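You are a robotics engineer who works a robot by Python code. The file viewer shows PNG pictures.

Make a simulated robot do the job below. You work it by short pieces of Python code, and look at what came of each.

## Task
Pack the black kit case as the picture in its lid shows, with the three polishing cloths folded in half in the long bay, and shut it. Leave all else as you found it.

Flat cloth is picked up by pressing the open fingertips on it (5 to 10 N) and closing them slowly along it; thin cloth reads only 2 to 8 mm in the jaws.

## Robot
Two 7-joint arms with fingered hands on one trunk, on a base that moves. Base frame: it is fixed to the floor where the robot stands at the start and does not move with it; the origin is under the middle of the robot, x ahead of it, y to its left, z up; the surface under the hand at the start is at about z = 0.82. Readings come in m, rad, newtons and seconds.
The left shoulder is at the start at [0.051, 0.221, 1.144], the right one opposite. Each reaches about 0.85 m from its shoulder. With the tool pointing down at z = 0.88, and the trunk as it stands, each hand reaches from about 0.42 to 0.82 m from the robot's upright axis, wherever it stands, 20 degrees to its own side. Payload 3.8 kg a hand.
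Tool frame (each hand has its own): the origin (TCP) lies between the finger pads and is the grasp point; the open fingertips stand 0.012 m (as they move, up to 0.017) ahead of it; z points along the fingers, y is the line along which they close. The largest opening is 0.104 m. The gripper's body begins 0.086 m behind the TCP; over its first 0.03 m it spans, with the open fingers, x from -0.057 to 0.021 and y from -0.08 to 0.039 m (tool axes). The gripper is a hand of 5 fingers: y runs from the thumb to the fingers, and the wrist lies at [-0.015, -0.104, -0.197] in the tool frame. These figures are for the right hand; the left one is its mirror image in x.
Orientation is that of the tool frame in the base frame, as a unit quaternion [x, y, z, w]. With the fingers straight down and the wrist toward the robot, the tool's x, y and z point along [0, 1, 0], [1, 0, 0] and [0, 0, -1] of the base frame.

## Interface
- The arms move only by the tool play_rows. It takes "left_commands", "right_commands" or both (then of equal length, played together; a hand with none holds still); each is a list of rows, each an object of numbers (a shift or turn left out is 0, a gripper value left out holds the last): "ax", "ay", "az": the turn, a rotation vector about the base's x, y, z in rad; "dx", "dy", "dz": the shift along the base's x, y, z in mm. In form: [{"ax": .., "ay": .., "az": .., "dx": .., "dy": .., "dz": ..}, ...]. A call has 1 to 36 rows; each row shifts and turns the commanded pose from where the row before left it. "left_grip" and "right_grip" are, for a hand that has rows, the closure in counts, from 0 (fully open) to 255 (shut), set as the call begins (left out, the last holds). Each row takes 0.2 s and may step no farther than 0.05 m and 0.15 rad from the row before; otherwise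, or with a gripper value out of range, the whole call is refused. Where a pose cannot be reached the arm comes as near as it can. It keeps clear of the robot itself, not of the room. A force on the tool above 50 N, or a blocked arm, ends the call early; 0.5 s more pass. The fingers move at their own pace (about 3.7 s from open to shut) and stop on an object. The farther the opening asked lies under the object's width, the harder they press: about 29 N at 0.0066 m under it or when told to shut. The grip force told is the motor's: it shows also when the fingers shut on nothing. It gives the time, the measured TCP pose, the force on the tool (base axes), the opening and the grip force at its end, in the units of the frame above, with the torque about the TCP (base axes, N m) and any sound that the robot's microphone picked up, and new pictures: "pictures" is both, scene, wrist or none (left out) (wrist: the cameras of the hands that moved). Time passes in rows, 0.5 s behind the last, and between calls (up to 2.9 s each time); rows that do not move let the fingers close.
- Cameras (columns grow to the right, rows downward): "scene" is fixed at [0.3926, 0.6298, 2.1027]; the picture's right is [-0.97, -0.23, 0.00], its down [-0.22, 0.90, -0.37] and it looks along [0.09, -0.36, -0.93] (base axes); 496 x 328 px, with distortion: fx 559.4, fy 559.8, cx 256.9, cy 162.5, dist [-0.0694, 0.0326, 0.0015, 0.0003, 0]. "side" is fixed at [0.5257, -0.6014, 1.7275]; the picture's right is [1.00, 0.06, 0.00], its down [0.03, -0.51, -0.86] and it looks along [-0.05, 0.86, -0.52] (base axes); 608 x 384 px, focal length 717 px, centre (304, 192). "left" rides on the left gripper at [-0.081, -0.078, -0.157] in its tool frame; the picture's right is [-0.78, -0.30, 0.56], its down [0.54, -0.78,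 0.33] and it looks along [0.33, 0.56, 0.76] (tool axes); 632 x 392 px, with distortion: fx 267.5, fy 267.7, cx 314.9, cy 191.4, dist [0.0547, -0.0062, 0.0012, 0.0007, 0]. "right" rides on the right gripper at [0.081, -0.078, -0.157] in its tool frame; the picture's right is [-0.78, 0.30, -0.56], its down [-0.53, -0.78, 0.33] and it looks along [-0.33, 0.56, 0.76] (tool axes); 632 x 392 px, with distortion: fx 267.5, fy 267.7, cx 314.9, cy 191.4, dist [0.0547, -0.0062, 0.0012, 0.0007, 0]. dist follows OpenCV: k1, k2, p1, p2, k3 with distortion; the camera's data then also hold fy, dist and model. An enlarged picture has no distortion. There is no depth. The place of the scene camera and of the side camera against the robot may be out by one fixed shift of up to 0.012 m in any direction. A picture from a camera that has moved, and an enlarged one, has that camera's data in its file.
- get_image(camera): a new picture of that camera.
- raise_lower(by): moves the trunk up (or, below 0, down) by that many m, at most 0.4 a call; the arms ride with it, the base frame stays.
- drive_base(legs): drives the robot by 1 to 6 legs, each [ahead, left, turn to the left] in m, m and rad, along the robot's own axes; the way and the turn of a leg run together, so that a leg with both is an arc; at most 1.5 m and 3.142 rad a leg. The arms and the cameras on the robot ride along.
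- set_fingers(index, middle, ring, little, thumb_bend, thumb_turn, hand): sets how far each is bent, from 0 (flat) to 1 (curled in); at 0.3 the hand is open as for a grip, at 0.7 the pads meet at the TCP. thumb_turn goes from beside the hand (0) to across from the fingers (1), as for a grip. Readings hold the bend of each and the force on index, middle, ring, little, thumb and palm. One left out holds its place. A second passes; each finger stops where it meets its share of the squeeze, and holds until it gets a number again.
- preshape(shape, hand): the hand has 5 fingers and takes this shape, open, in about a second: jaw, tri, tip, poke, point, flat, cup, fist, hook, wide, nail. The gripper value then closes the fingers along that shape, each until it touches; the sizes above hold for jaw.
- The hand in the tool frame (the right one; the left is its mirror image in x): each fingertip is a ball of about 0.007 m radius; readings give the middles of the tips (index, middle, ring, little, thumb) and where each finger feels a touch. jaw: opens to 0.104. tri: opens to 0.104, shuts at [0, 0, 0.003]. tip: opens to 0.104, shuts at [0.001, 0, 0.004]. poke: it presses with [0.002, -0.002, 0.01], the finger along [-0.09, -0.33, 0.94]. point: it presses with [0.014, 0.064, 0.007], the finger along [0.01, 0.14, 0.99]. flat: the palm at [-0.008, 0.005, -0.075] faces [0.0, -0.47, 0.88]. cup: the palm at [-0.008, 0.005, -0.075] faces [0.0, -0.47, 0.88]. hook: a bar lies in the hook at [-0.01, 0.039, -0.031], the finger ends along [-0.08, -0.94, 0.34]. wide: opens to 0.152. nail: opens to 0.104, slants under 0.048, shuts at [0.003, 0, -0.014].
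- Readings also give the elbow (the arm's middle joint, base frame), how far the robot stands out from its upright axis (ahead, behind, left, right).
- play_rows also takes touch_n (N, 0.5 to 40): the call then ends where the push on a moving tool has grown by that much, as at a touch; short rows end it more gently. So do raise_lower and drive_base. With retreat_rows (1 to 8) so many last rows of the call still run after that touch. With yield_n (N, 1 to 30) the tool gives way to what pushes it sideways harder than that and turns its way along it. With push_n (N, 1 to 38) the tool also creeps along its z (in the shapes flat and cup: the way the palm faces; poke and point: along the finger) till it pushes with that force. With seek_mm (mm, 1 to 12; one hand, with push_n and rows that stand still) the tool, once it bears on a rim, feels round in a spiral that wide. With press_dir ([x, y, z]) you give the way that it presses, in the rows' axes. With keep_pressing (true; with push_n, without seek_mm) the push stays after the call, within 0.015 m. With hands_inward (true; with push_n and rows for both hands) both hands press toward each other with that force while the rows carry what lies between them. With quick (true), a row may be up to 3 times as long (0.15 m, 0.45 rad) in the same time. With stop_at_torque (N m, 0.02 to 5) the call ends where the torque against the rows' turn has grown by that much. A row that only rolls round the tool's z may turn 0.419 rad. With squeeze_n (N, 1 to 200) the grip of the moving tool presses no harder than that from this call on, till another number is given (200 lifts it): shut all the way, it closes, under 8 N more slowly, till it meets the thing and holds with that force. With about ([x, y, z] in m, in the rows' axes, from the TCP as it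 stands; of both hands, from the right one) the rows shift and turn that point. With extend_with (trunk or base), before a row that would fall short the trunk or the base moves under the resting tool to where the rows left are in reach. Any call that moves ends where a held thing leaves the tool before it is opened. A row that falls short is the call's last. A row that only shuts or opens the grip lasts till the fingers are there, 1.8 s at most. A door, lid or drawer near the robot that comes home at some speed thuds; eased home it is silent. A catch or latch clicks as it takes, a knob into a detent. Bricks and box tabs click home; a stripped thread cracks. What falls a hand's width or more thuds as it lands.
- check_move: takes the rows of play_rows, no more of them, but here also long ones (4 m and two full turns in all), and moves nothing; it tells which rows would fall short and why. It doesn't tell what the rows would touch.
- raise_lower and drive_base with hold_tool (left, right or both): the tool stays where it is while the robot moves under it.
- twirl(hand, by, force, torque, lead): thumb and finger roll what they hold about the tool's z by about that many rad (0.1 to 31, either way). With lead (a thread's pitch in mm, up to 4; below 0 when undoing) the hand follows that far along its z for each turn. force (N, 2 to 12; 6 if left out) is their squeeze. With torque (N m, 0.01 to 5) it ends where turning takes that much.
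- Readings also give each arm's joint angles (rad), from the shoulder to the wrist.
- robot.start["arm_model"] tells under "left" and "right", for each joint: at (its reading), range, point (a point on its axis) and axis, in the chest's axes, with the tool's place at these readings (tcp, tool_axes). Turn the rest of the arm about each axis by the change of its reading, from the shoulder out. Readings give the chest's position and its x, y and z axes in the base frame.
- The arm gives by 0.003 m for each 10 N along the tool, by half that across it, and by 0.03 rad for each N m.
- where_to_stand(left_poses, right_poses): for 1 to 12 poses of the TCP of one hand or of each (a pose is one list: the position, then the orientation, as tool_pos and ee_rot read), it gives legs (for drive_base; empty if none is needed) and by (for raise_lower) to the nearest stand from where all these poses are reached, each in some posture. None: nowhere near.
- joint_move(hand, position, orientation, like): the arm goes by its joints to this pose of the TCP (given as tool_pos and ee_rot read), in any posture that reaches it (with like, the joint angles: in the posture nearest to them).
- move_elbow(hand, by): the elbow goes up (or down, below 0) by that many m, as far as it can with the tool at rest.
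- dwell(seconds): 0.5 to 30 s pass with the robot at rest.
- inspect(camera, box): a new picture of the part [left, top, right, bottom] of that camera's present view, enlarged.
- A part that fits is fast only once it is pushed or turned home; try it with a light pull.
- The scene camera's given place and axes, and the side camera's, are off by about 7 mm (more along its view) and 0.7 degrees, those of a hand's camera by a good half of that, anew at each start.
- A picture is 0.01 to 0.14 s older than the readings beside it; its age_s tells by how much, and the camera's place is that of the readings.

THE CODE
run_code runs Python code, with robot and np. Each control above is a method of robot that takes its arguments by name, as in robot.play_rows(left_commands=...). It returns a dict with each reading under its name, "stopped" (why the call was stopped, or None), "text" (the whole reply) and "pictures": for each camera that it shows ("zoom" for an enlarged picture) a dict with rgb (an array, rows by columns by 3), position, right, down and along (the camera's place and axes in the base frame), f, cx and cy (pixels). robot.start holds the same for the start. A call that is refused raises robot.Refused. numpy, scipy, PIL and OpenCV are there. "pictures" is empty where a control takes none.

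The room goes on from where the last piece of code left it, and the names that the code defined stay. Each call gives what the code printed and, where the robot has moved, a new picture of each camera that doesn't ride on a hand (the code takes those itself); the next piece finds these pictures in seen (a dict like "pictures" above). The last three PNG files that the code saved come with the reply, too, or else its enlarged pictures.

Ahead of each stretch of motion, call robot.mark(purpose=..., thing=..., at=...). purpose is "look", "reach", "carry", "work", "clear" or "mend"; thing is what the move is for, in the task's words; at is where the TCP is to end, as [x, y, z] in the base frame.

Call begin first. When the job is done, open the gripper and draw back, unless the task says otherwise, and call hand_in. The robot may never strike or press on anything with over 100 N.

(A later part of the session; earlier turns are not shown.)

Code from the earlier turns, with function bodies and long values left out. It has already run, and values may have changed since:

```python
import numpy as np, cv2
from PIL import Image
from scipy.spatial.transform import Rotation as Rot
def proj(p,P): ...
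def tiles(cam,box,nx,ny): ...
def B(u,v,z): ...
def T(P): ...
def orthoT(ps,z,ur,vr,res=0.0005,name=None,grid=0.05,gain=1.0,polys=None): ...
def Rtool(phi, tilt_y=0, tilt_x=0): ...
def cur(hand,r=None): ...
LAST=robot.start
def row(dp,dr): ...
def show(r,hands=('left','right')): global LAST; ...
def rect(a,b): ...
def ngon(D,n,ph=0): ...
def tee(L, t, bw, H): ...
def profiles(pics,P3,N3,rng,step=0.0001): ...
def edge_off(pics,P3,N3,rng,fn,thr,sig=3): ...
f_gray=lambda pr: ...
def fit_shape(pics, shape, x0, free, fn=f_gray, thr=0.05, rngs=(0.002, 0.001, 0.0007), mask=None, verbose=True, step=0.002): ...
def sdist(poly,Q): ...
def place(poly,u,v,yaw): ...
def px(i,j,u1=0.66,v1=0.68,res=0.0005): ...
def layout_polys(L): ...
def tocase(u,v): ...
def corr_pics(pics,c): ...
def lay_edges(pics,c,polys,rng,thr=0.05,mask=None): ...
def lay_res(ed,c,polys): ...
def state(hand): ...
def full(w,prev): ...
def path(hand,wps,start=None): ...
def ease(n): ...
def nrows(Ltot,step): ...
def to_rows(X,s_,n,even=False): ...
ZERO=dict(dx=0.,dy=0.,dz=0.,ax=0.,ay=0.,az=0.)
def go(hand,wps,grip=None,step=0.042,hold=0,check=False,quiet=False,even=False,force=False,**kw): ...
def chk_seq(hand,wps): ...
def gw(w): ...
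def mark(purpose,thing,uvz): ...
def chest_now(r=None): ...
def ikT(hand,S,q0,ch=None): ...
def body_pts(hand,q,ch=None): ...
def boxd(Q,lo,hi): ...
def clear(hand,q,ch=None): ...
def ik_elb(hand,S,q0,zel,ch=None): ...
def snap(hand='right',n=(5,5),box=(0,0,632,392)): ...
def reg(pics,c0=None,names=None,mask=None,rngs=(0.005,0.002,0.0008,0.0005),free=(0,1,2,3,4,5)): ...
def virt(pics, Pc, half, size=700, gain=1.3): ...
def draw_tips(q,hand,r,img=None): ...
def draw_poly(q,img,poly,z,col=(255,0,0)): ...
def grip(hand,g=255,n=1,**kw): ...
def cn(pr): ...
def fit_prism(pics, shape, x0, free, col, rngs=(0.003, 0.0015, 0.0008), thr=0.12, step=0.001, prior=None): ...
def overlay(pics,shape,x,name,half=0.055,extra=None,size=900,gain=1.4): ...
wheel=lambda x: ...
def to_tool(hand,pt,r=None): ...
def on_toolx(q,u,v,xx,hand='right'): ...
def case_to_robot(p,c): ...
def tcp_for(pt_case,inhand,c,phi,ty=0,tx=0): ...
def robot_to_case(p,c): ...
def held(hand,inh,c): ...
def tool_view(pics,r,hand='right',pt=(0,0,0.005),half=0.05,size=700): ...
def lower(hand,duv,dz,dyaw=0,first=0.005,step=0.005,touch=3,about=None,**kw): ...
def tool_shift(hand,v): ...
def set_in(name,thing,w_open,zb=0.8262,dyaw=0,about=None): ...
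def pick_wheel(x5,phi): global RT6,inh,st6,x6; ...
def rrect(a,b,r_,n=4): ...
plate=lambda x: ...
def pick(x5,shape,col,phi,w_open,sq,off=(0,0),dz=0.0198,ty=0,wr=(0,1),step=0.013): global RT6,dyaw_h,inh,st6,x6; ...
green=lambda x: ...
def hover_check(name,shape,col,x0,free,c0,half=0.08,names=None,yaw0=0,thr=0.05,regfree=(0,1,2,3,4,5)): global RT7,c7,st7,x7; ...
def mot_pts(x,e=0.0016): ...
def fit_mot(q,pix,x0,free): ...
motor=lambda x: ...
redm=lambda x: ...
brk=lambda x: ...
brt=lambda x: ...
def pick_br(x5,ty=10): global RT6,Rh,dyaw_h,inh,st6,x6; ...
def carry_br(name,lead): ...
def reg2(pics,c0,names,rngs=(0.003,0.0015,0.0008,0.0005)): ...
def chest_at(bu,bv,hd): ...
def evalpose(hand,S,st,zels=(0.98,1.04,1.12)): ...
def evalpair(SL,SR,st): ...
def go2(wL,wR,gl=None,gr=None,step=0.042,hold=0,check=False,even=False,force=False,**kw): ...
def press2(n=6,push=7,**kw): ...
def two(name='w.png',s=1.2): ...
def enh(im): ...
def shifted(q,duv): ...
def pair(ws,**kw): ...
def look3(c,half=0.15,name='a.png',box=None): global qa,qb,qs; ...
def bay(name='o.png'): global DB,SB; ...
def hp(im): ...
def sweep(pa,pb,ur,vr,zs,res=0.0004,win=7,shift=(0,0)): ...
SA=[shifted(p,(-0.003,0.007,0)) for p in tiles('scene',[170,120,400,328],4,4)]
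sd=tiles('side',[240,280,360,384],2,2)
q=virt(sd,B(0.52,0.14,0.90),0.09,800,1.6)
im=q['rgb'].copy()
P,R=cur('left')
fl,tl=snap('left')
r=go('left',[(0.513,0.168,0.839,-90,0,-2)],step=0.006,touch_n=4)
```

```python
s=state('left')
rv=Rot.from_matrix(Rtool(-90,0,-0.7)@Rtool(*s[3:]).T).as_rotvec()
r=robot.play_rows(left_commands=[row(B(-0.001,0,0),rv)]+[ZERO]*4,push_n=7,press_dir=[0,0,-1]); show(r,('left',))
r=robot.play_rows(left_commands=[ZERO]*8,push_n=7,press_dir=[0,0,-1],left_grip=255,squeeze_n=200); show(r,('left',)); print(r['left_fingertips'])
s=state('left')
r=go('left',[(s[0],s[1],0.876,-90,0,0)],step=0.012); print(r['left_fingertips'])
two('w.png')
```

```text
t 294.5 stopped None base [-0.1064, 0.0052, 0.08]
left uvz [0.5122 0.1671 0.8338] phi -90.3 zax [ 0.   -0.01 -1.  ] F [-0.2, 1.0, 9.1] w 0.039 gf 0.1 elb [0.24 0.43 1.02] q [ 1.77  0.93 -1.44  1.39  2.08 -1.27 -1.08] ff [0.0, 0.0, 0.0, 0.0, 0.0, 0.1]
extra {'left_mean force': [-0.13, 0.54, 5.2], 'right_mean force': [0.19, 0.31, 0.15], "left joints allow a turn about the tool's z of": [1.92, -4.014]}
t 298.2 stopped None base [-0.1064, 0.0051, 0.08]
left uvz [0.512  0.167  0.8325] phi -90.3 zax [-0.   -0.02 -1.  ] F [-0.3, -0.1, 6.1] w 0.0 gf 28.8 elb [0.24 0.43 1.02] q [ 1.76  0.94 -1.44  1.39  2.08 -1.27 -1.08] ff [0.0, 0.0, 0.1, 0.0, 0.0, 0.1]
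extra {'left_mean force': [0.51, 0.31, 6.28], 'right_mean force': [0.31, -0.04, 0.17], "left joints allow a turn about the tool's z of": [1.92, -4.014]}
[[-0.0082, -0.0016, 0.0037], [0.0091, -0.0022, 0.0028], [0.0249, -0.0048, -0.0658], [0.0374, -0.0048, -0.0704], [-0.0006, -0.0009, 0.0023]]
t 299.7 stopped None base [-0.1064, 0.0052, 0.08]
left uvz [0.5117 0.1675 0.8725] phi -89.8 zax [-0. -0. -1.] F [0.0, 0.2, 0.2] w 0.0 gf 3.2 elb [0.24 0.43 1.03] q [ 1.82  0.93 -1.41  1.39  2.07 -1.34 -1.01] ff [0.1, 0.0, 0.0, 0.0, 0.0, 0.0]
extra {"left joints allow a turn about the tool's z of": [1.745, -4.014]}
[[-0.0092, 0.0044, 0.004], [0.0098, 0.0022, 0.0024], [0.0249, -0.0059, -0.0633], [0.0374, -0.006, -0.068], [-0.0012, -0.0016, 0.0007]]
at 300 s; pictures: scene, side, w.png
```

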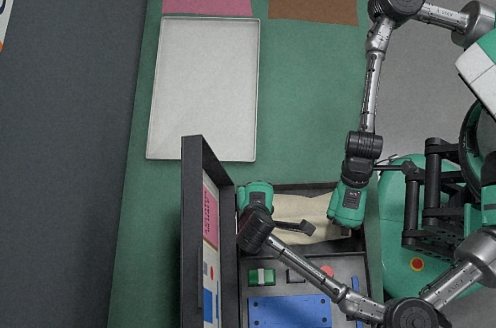

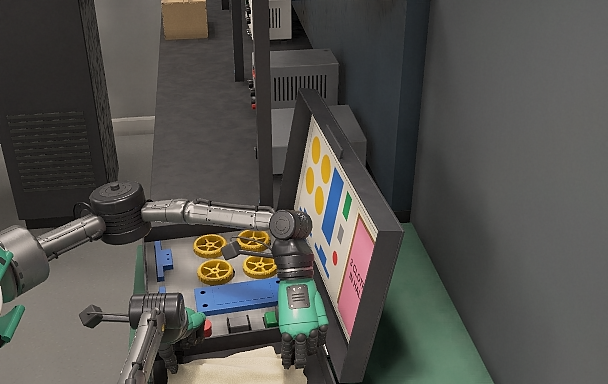

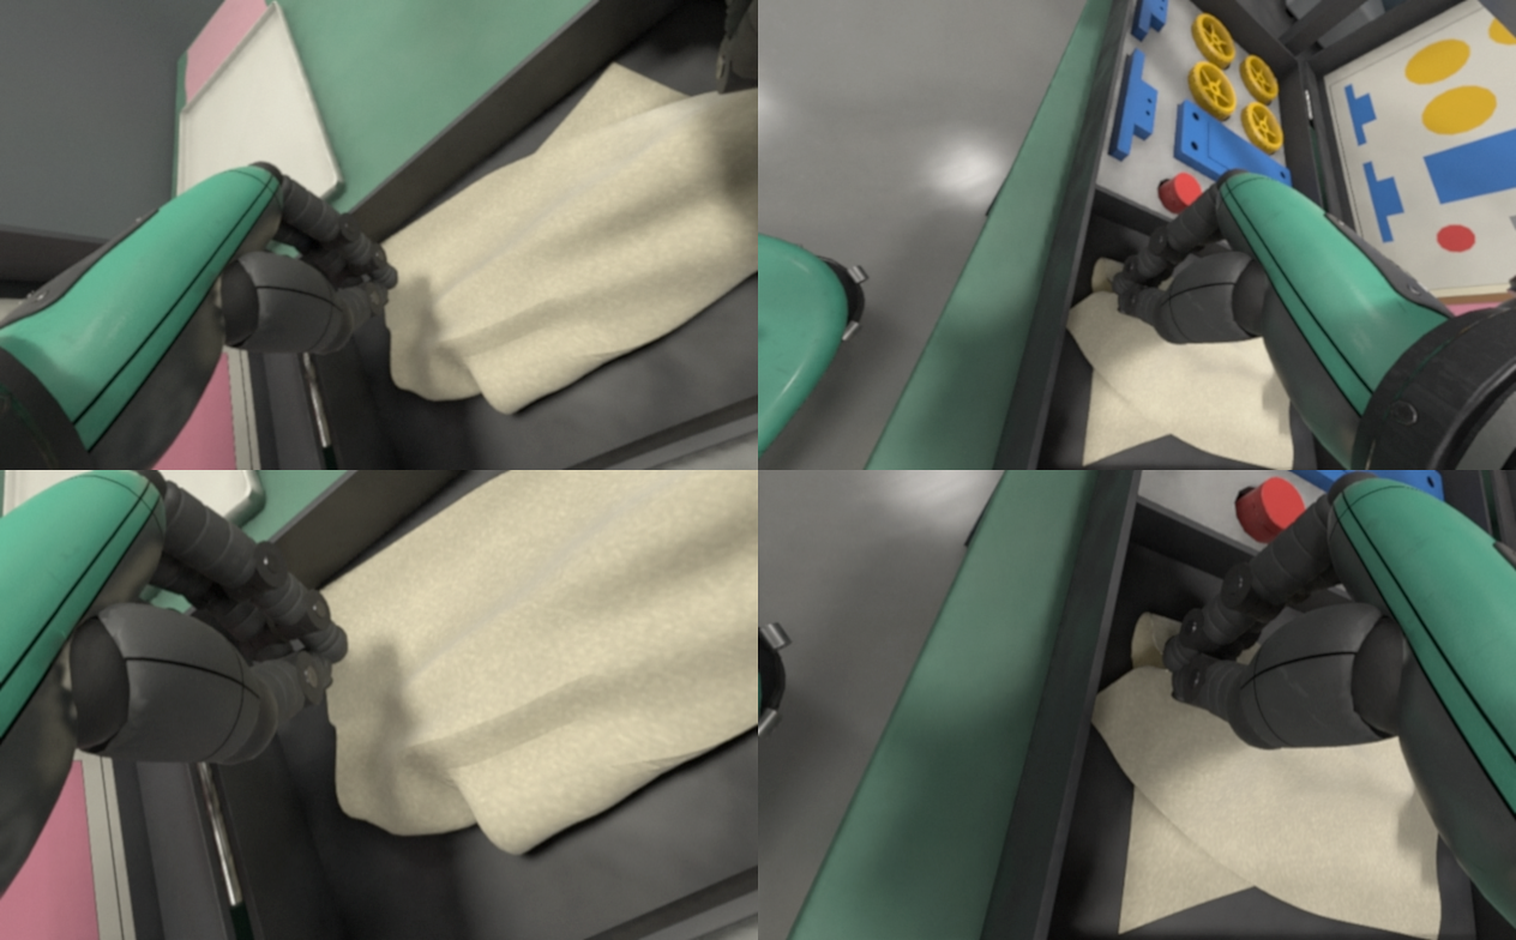

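```python
fl,tl=snap('left'); fr,tr=snap('right')
c=(0.515,0.205,0.835)
qa=virt(tl,B(*c),0.06,700,1.1); qb=virt(tr,B(*c),0.06,700,1.3)
sd=tiles('side',[250,330,320,384],1,1); qd=virt([shifted(p,(0,0,0)) for p in sd],B(*c),0.06,700,1.4)
sc=[shifted(p,(-0.003,0.007,0)) for p in tiles('scene',[225,185,305,265],1,1)]; qs=virt(sc,B(*c),0.06,700,1.4)
Image.fromarray(np.vstack([np.hstack([qa['rgb'],qb['rgb']]),np.hstack([qd['rgb'],qs['rgb']])])).save('a.png')
orthoT(tl,0.83,(0.40,0.60),(0.08,0.30),0.00025,'b.png',gain=1.1,grid=0.02)
print(T(np.array(tl[0]['position'])),T(np.array(tr[0]['position'])))
```

```text
[0.43123711 0.24632352 1.03      ] [0.2253452  0.12467249 1.0321    ]
at 300 s; pictures: a.png, b.png
```

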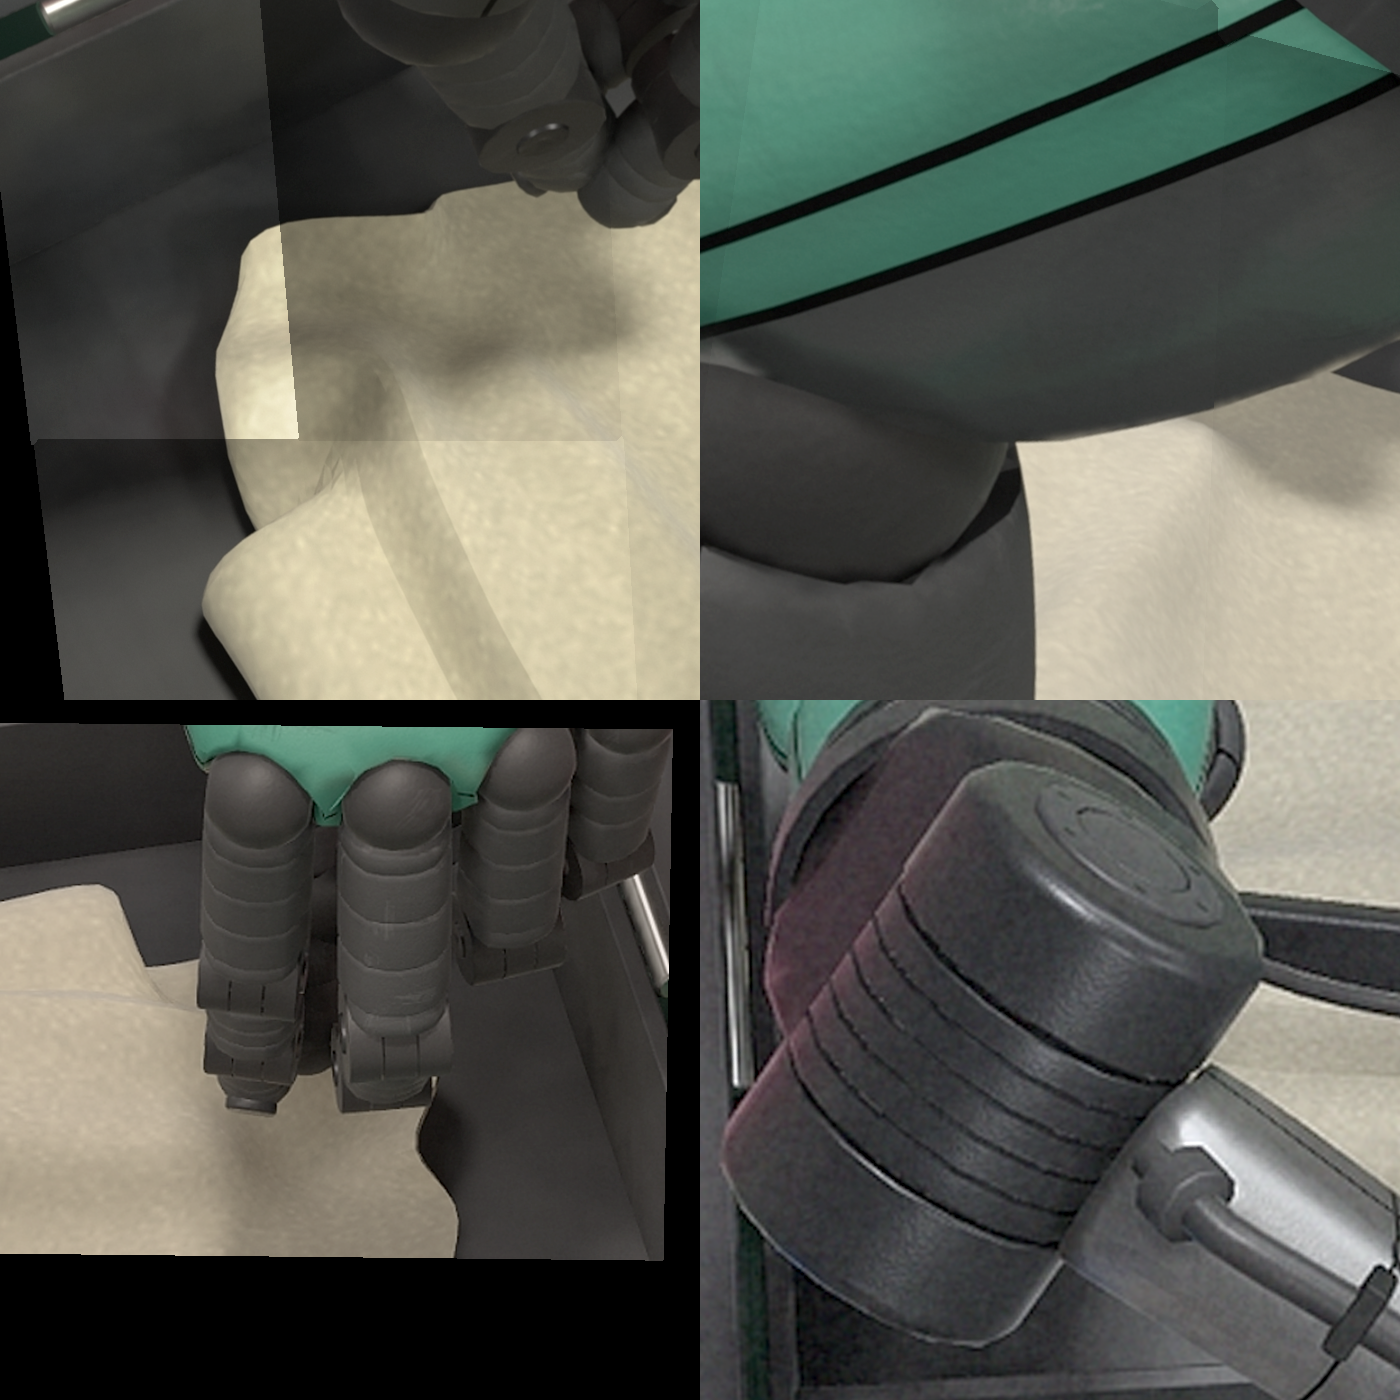

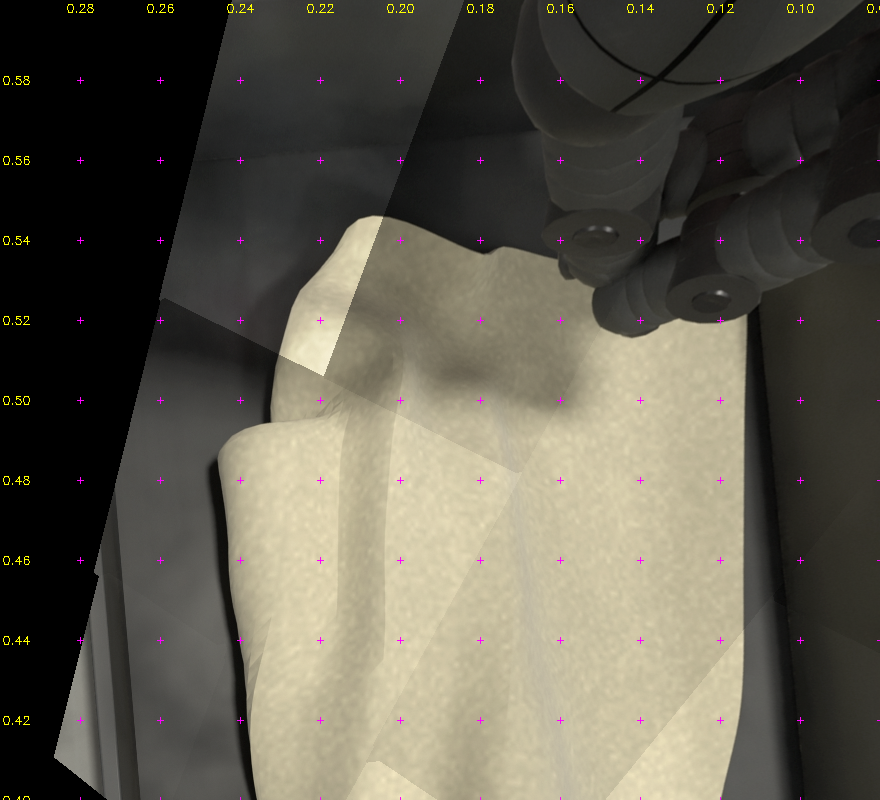

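```python
c=(0.322,0.187,0.868)
qa=virt(tl,B(*c),0.05,700,1.3); qb=virt(tr,B(*c),0.04,700,1.7)
sd=tiles('side',[130,310,220,384],1,1); qd=virt(sd,B(*c),0.05,700,1.5)
sc=[shifted(p,(-0.003,0.007,0)) for p in tiles('scene',[305,185,385,265],1,1)]; qs=virt(sc,B(*c),0.06,700,1.5)
Image.fromarray(np.vstack([np.hstack([qa['rgb'],qb['rgb']]),np.hstack([qd['rgb'],qs['rgb']])])).save('a.png')
print(LAST['right_fingertips'],LAST.get('right_finger bends'),[k for k in LAST.keys()])
print(LAST['text'])
```

```text
[[0.0079, -0.0004, 0.0025], [-0.0085, 0.0035, 0.0038], [-0.025, -0.0054, -0.0662], [-0.0372, -0.005, -0.0707], [-0.0007, -0.0073, 0.0038]] None ['stopped', 'text', 'time', 'left_tool_pos', 'left_ee_rot', 'left_contact_force', 'left_ft_torque', 'left_gripper_width', 'left_grip_force', 'left_shape', 'left_bend', 'left_finger forces', 'left_fingertips', 'left_joint angles', 'left_elbow', 'right_tool_pos', 'right_ee_rot', 'right_contact_force', 'right_ft_torque', 'right_gripper_width', 'right_grip_force', 'right_shape', 'right_bend', 'right_finger forces', 'right_fingertips', 'right_joint angles', 'right_elbow', "left joints allow a turn about the tool's z of", 'trunk travel left (down, up)', 'robot x, y, heading', 'stands out', 'chest position', 'chest axes', 'pictures']
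time: 299.7
left_tool_pos: [0.4657, 0.2702, 0.8725]
left_ee_rot: [0.994, 0.106, -0.002, 0.001]
left_contact_force: [0.0, 0.2, 0.2]
left_ft_torque: [-0.01, 0.01, 0.01]
left_gripper_width: 0.0
left_grip_force: 3.2
left_shape: tri
left_bend: [0.7, 0.72, 1.0, 1.0, 0.73, 1.0]
left_finger forces: [0.1, 0.0, 0.0, 0.0, 0.0, 0.0]
left_fingertips: [[-0.0092, 0.0044, 0.004], [0.0098, 0.0022, 0.0024], [0.0249, -0.0059, -0.0633], [0.0374, -0.006, -0.068], [-0.0012, -0.0016, 0.0007]]
left_joint angles: [1.824, 0.927, -1.407, 1.386, 2.068, -1.344, -1.012]
left_elbow: [0.145, 0.4671, 1.029]
right_tool_pos: [0.2738, 0.2488, 0.8753]
right_ee_rot: [-0.017, 1.0, -0.003, 0.001]
right_contact_force: [0.0, -0.1, -0.1]
right_ft_torque: [0.02, 0.01, 0.03]
right_gripper_width: 0.0
right_grip_force: 29.4
right_shape: tri
right_bend: [0.71, 0.71, 1.0, 1.0, 0.7, 1.0]
right_finger forces: [0.0, 0.0, 0.0, 0.0, 0.0, 0.0]
right_fingertips: [[0.0079, -0.0004, 0.0025], [-0.0085, 0.0035, 0.0038], [-0.025, -0.0054, -0.0662], [-0.0372, -0.005, -0.0707], [-0.0007, -0.0073, 0.0038]]
right_joint angles: [2.159, 0.094, -1.721, 1.682, 1.836, -0.782, 0.033]
right_elbow: [0.2811, -0.1811, 1.114]
left joints allow a turn about the tool's z of: [1.745, -4.014]
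trunk travel left (down, up): [-0.124, 0.332]
robot x, y, heading: [-0.1064, 0.0052, 0.08]
stands out: [0.66, 0.37, 0.5, 0.34]
chest position: [-0.0551, 0.0116, 1.0423]
chest axes: [[0.9556, 0.0785, -0.2841], [-0.082, 0.9966, -0.0001], [0.2832, 0.0234, 0.9588]]
at 300 s; pictures: a.png
```

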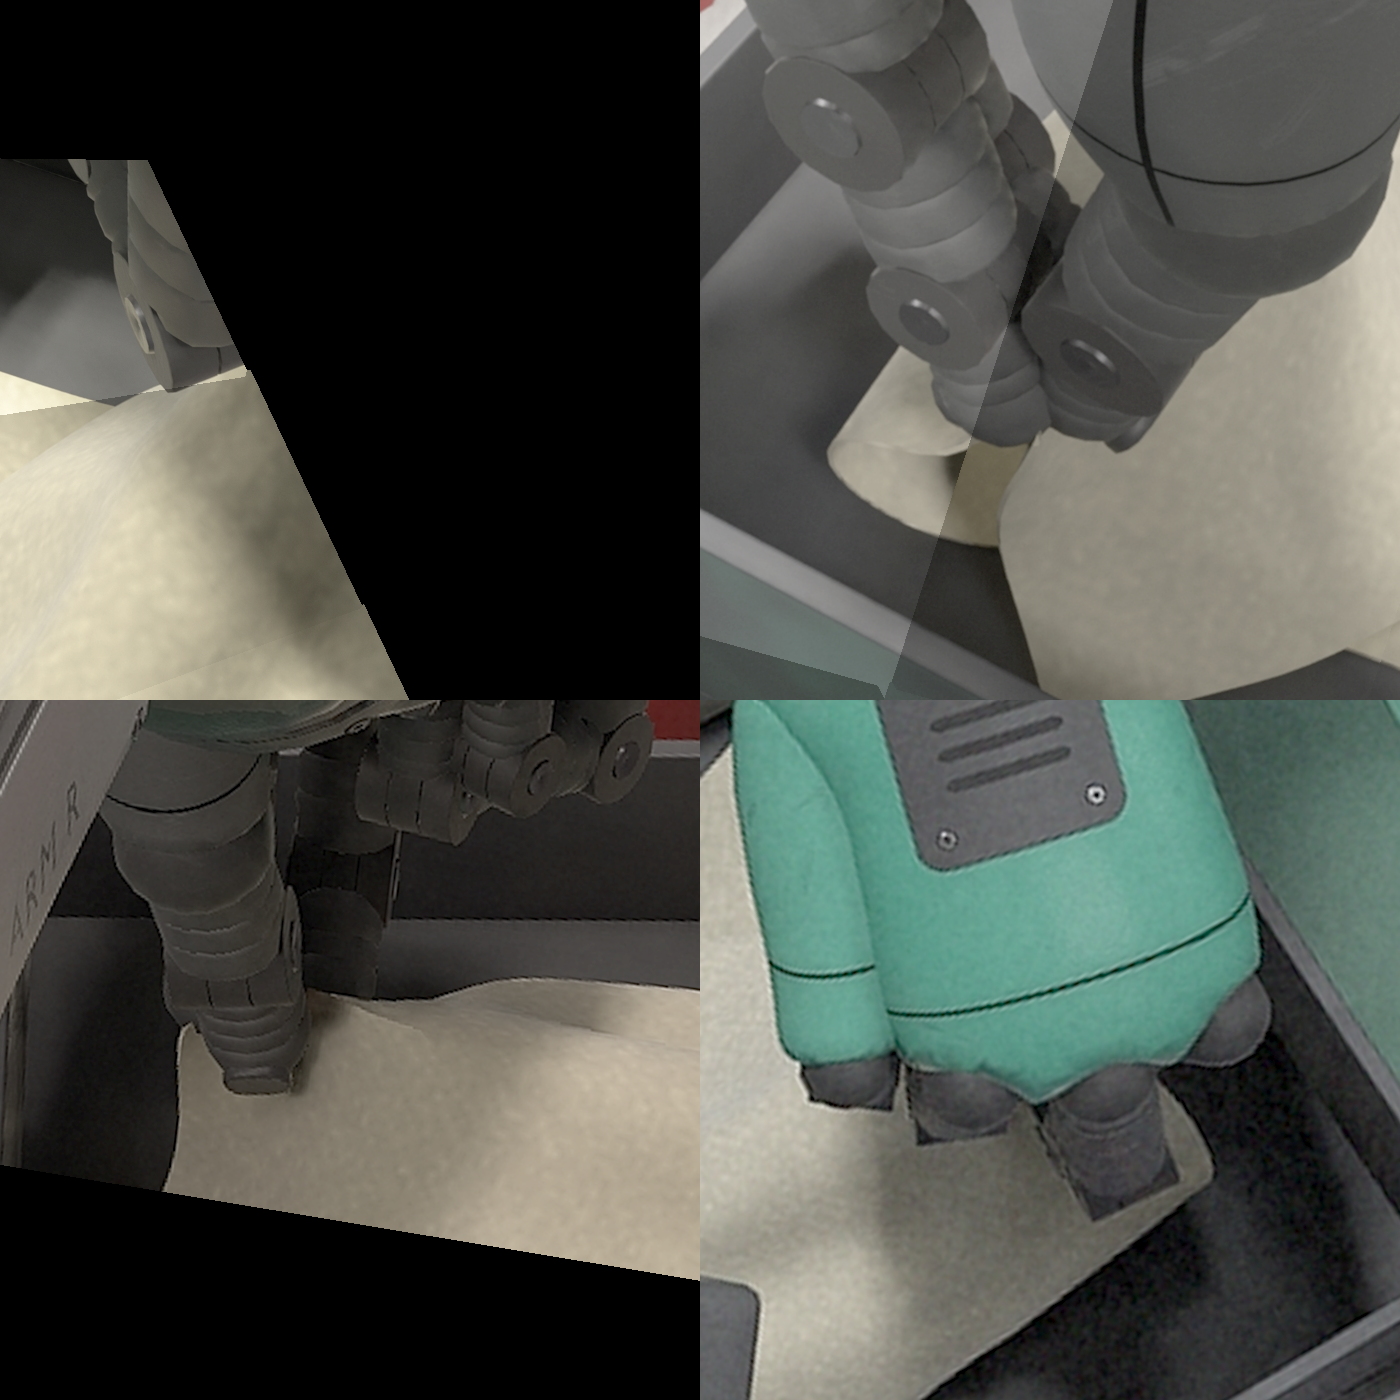

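```python
mark('mend','cream polishing cloth',(0.514,0.21,0.835))
r=go('left',[(0.510,0.206,0.882,-100,0,0)],grip=gw(0.04),step=0.02)
r=robot.preshape(shape='jaw',hand='left'); show(r,('left',))
r=go('left',[(0.513,0.210,0.876,-100,0,0),(0.514,0.211,0.85,-100,0,-0.5)],grip=gw(0.048),step=0.006)
print(r['left_fingertips'],r['right_fingertips'])
two('w.png')
```

```text
t 301.0 stopped None base [-0.1064, 0.0052, 0.08]
left uvz [0.51   0.2057 0.8821] phi -100.1 zax [ 0.  0. -1.] F [0.0, 0.0, 0.6] w 0.0408 gf 0.0 elb [0.24 0.43 1.03] q [ 1.82  0.92 -1.37  1.27  2.11 -1.52 -1.24] ff [0.0, 0.1, 0.1, 0.0, 0.0, 0.1]
extra {"left joints allow a turn about the tool's z of": [1.571, -4.363]}
t 301.9 stopped None base [-0.1064, 0.0052, 0.08]
left uvz [0.51   0.2055 0.8822] phi -100.1 zax [ 0.  0. -1.] F [0.2, 0.0, 0.5] w 0.0986 gf 0.0 elb [0.24 0.43 1.03] q [ 1.82  0.92 -1.37  1.27  2.11 -1.52 -1.24] ff [0.0, 0.0, 0.0, 0.0, 0.0, 0.0]
t 303.8 stopped None base [-0.1064, 0.0052, 0.08]
left uvz [0.5137 0.211  0.85  ] phi -100.1 zax [-0.   -0.01 -1.  ] F [-0.1, 0.2, 0.7] w 0.0478 gf 0.0 elb [0.24 0.43 1.02] q [ 1.78  0.93 -1.4   1.25  2.12 -1.48 -1.31] ff [0.0, 0.0, 0.0, 0.0, 0.0, 0.0]
extra {"left joints allow a turn about the tool's z of": [1.571, -4.189]}
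[[-0.0057, 0.0308, 0.0043], [0.0106, 0.0311, 0.0048], [0.0265, 0.0317, 0.0009], [0.0429, 0.0338, -0.0122], [0.0002, -0.0326, 0.0033]] [[0.0079, -0.0004, 0.0025], [-0.0085, 0.0035, 0.0038], [-0.025, -0.0054, -0.0662], [-0.0372, -0.005, -0.0707], [-0.0007, -0.0073, 0.0038]]
at 304 s; pictures: scene, side, w.png
```

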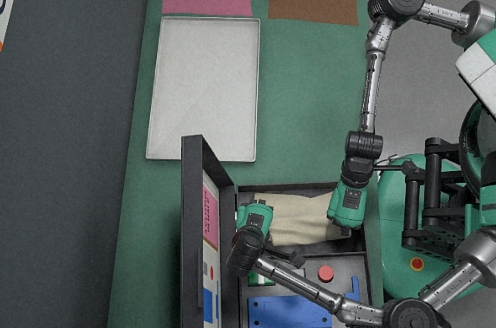

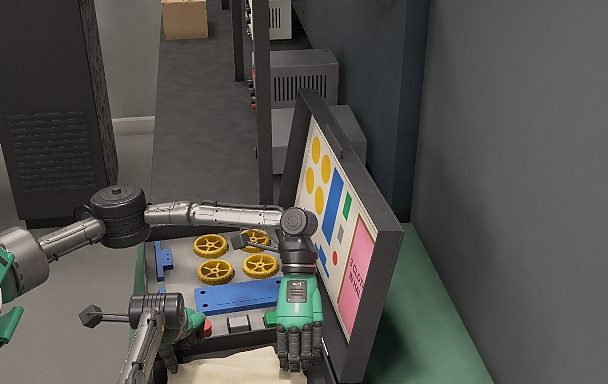

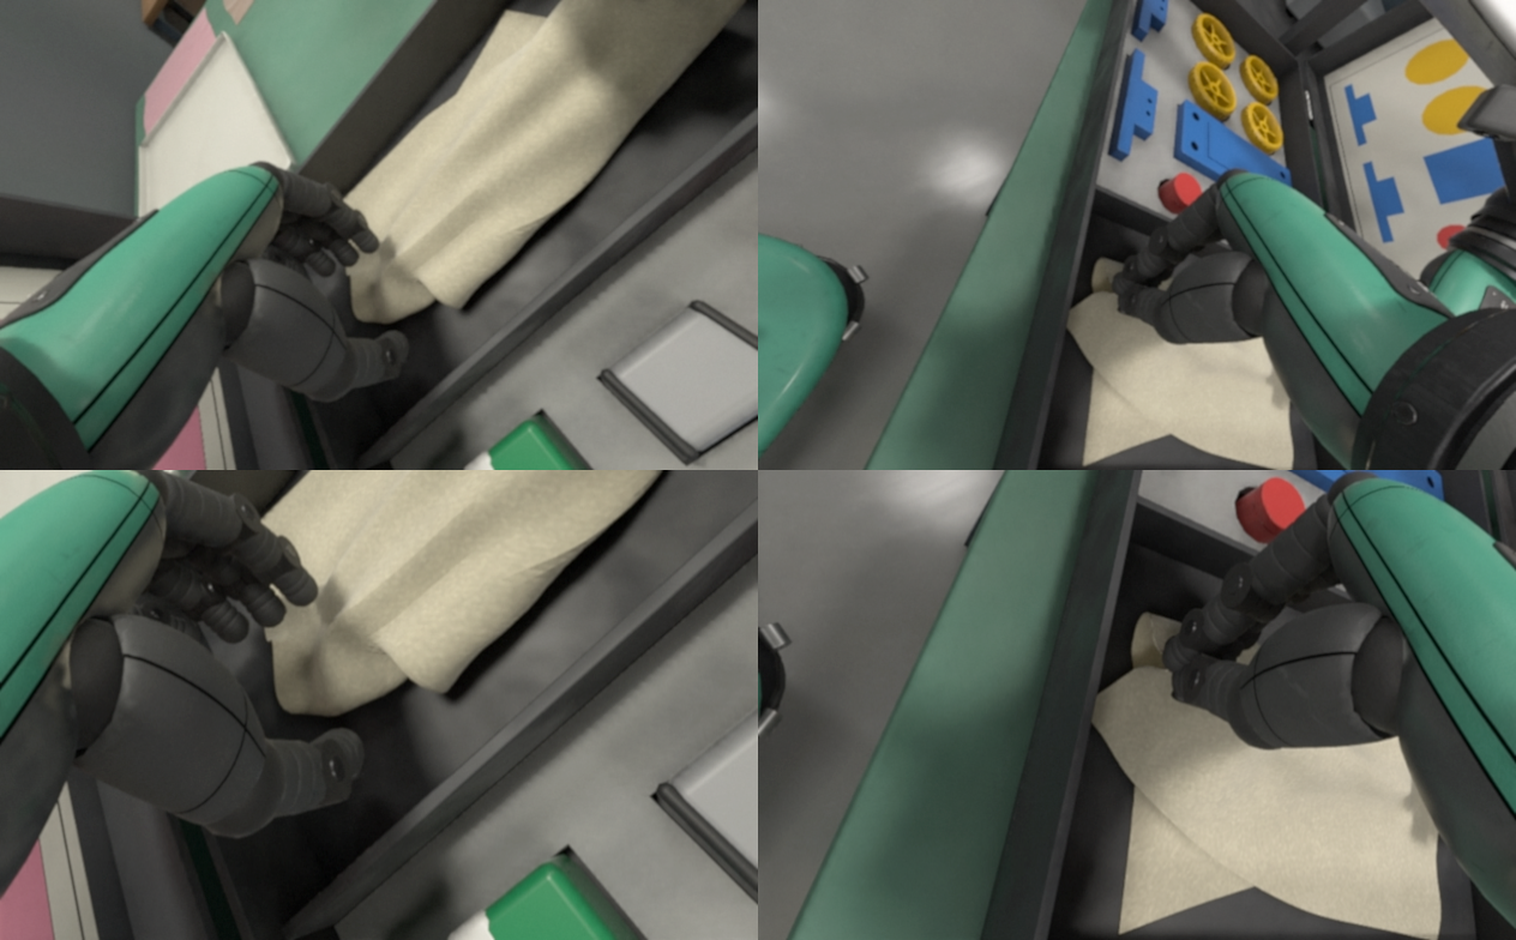

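```python
r=go('left',[(0.514,0.206,0.837,-100,0,-2)],step=0.006,touch_n=4)
r=robot.play_rows(left_commands=[ZERO]*3,push_n=4,press_dir=[0,0,-1]); show(r,('left',))
r=robot.play_rows(left_commands=[ZERO]*9,push_n=4,press_dir=[0,0,-1],left_grip=255,squeeze_n=200); show(r,('left',)); print(r['left_fingertips'])
s=state('left')
r=go('left',[(s[0]-0.002,s[1],0.876,-100,0,0)],step=0.012); print(r['left_fingertips'])
two('w.png')
```

```text
t 305.1 stopped None base [-0.1064, 0.0051, 0.08]
left uvz [0.5139 0.2064 0.837 ] phi -100.0 zax [-0.01 -0.03 -1.  ] F [0.0, 0.2, 0.6] w 0.0478 gf 0.0 elb [0.24 0.42 1.02] q [ 1.75  0.92 -1.4   1.24  2.13 -1.46 -1.32] ff [0.0, 0.0, 0.0, 0.1, 0.1, 0.0]
extra {"left joints allow a turn about the tool's z of": [1.571, -4.189]}
t 306.2 stopped None base [-0.1064, 0.0052, 0.08]
left uvz [0.5141 0.2058 0.8337] phi -100.0 zax [-0.01 -0.03 -1.  ] F [-0.1, 0.5, 3.3] w 0.048 gf 0.0 elb [0.24 0.42 1.01] q [ 1.74  0.92 -1.4   1.24  2.13 -1.45 -1.33] ff [0.1, 0.0, 0.1, 0.0, 1.8, 0.1]
extra {'left_mean force': [-0.08, 0.17, 1.32], 'left_touch': [None, None, None, None, [-0.0043, -0.0359, 0.0117]], 'right_mean force': [0.06, -0.01, -0.01], "left joints allow a turn about the tool's z of": [1.571, -4.189]}
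t 310.4 stopped None base [-0.1064, 0.0052, 0.08]
left uvz [0.5142 0.2058 0.8342] phi -100.1 zax [-0.01 -0.03 -1.  ] F [-0.5, 0.3, 3.7] w 0.0 gf 29.0 elb [0.24 0.42 1.01] q [ 1.74  0.92 -1.4   1.24  2.13 -1.45 -1.33] ff [0.0, 0.1, 0.0, 0.2, 0.2, 0.0]
extra {'left_mean force': [-0.36, 0.26, 3.9], 'left_touch': [None, None, None, [0.0543, 0.0103, -0.032], None], 'right_mean force': [0.35, 0.03, -0.1], "left joints allow a turn about the tool's z of": [1.571, -4.189]}
[[-0.0064, 0.0026, 0.0044], [0.0096, 0.0004, 0.0045], [0.0267, 0.0003, 0.0006], [0.0422, 0.0022, -0.0119], [-0.001, -0.0099, 0.005]]
t 311.9 stopped None base [-0.1064, 0.0051, 0.08]
left uvz [0.5124 0.2056 0.8746] phi -100.1 zax [-0.  0. -1.] F [0.0, 0.0, 0.4] w 0.0 gf 21.5 elb [0.24 0.42 1.03] q [ 1.81  0.91 -1.36  1.25  2.1  -1.52 -1.25] ff [0.0, 0.1, 0.0, 0.1, 0.1, 0.1]
extra {"left joints allow a turn about the tool's z of": [1.571, -4.363]}
[[-0.0059, 0.0028, 0.0039], [0.0117, -0.0002, 0.0039], [0.0267, 0.0003, 0.0006], [0.0422, 0.0022, -0.0119], [0.0, -0.0101, 0.0032]]
at 312 s; pictures: scene, side, w.png
```

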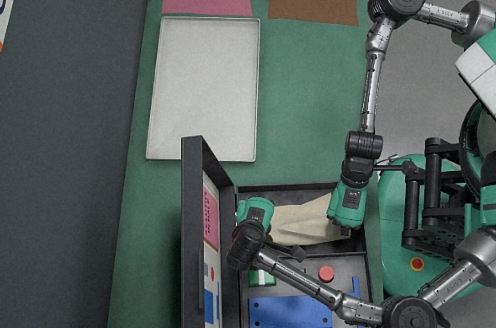

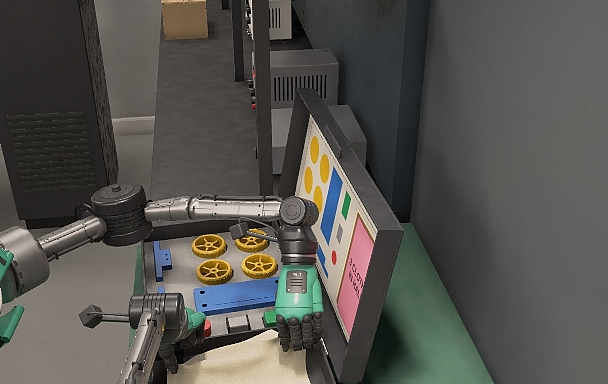

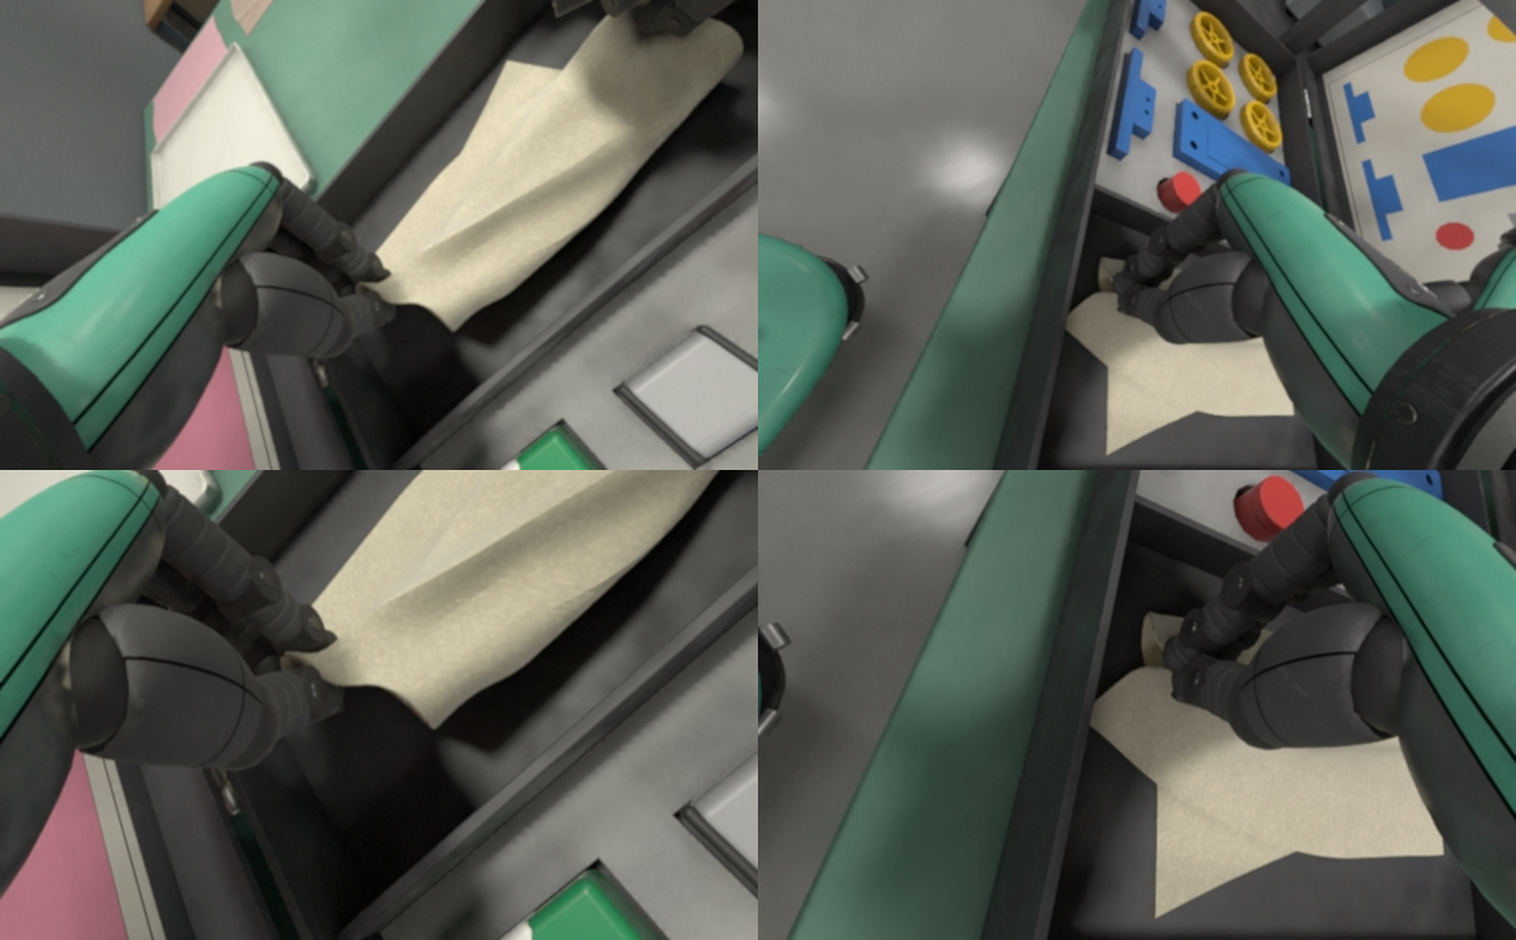

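```python
mark('mend','cream polishing cloth',(0.52,0.19,1.0))
r=go2([(0.512,0.20,0.93,-95,3,0),(0.520,0.19,1.0,-90,8,0)],[(0.312,0.187,0.935,85,0,0),(0.309,0.187,1.025,90,0,0)],step=0.022,hold=2)
print(r['left_fingertips'],r['right_fingertips'])
look3((0.41,0.18,0.93),0.16)
sd=tiles('side',[130,230,340,384],2,2); Image.fromarray(virt(sd,B(0.41,0.18,0.94),0.16,900,1.3)['rgb']).save('c.png')
```

```text
t 314.3 stopped None base [-0.1064, 0.0052, 0.08]
left uvz [0.5189 0.1901 1.0009] phi -89.8 zax [ 0.14 -0.   -0.99] F [-3.0, -0.4, 0.9] w 0.0 gf 29.1 elb [0.23 0.43 1.07] q [ 2.01  0.93 -1.3   1.35  2.04 -1.5  -0.98] ff [0.0, 0.0, 0.1, 0.0, 0.0, 0.0]
right uvz [0.3095 0.187  1.0252] phi 89.9 zax [ 0.  0. -1.] F [3.9, 0.2, -0.1] w 0.0 gf 29.6 elb [ 0.23 -0.22  1.15] q [ 2.27  0.06 -1.44  1.47  2.12 -1.12 -0.25] ff [0.0, 0.1, 0.0, 0.0, 0.0, 0.1]
extra {'left_mean force': [-2.92, -0.54, 0.95], 'right_mean force': [3.54, 0.49, -0.23], "left joints allow a turn about the tool's z of": [0.873, -4.014], "right joints allow a turn about the tool's z of": [1.571, -1.047]}
[[-0.007, 0.0041, 0.0044], [0.0124, -0.0018, 0.0027], [0.0267, 0.0003, 0.0006], [0.0422, 0.0022, -0.0119], [-0.0006, -0.0086, 0.0039]] [[0.0072, -0.0005, 0.0027], [-0.0077, 0.0055, 0.0036], [-0.025, -0.0054, -0.0662], [-0.0372, -0.005, -0.0707], [-0.0007, -0.0061, 0.0032]]
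at 316 s; pictures: scene, side, a.png, b.png, c.png
```

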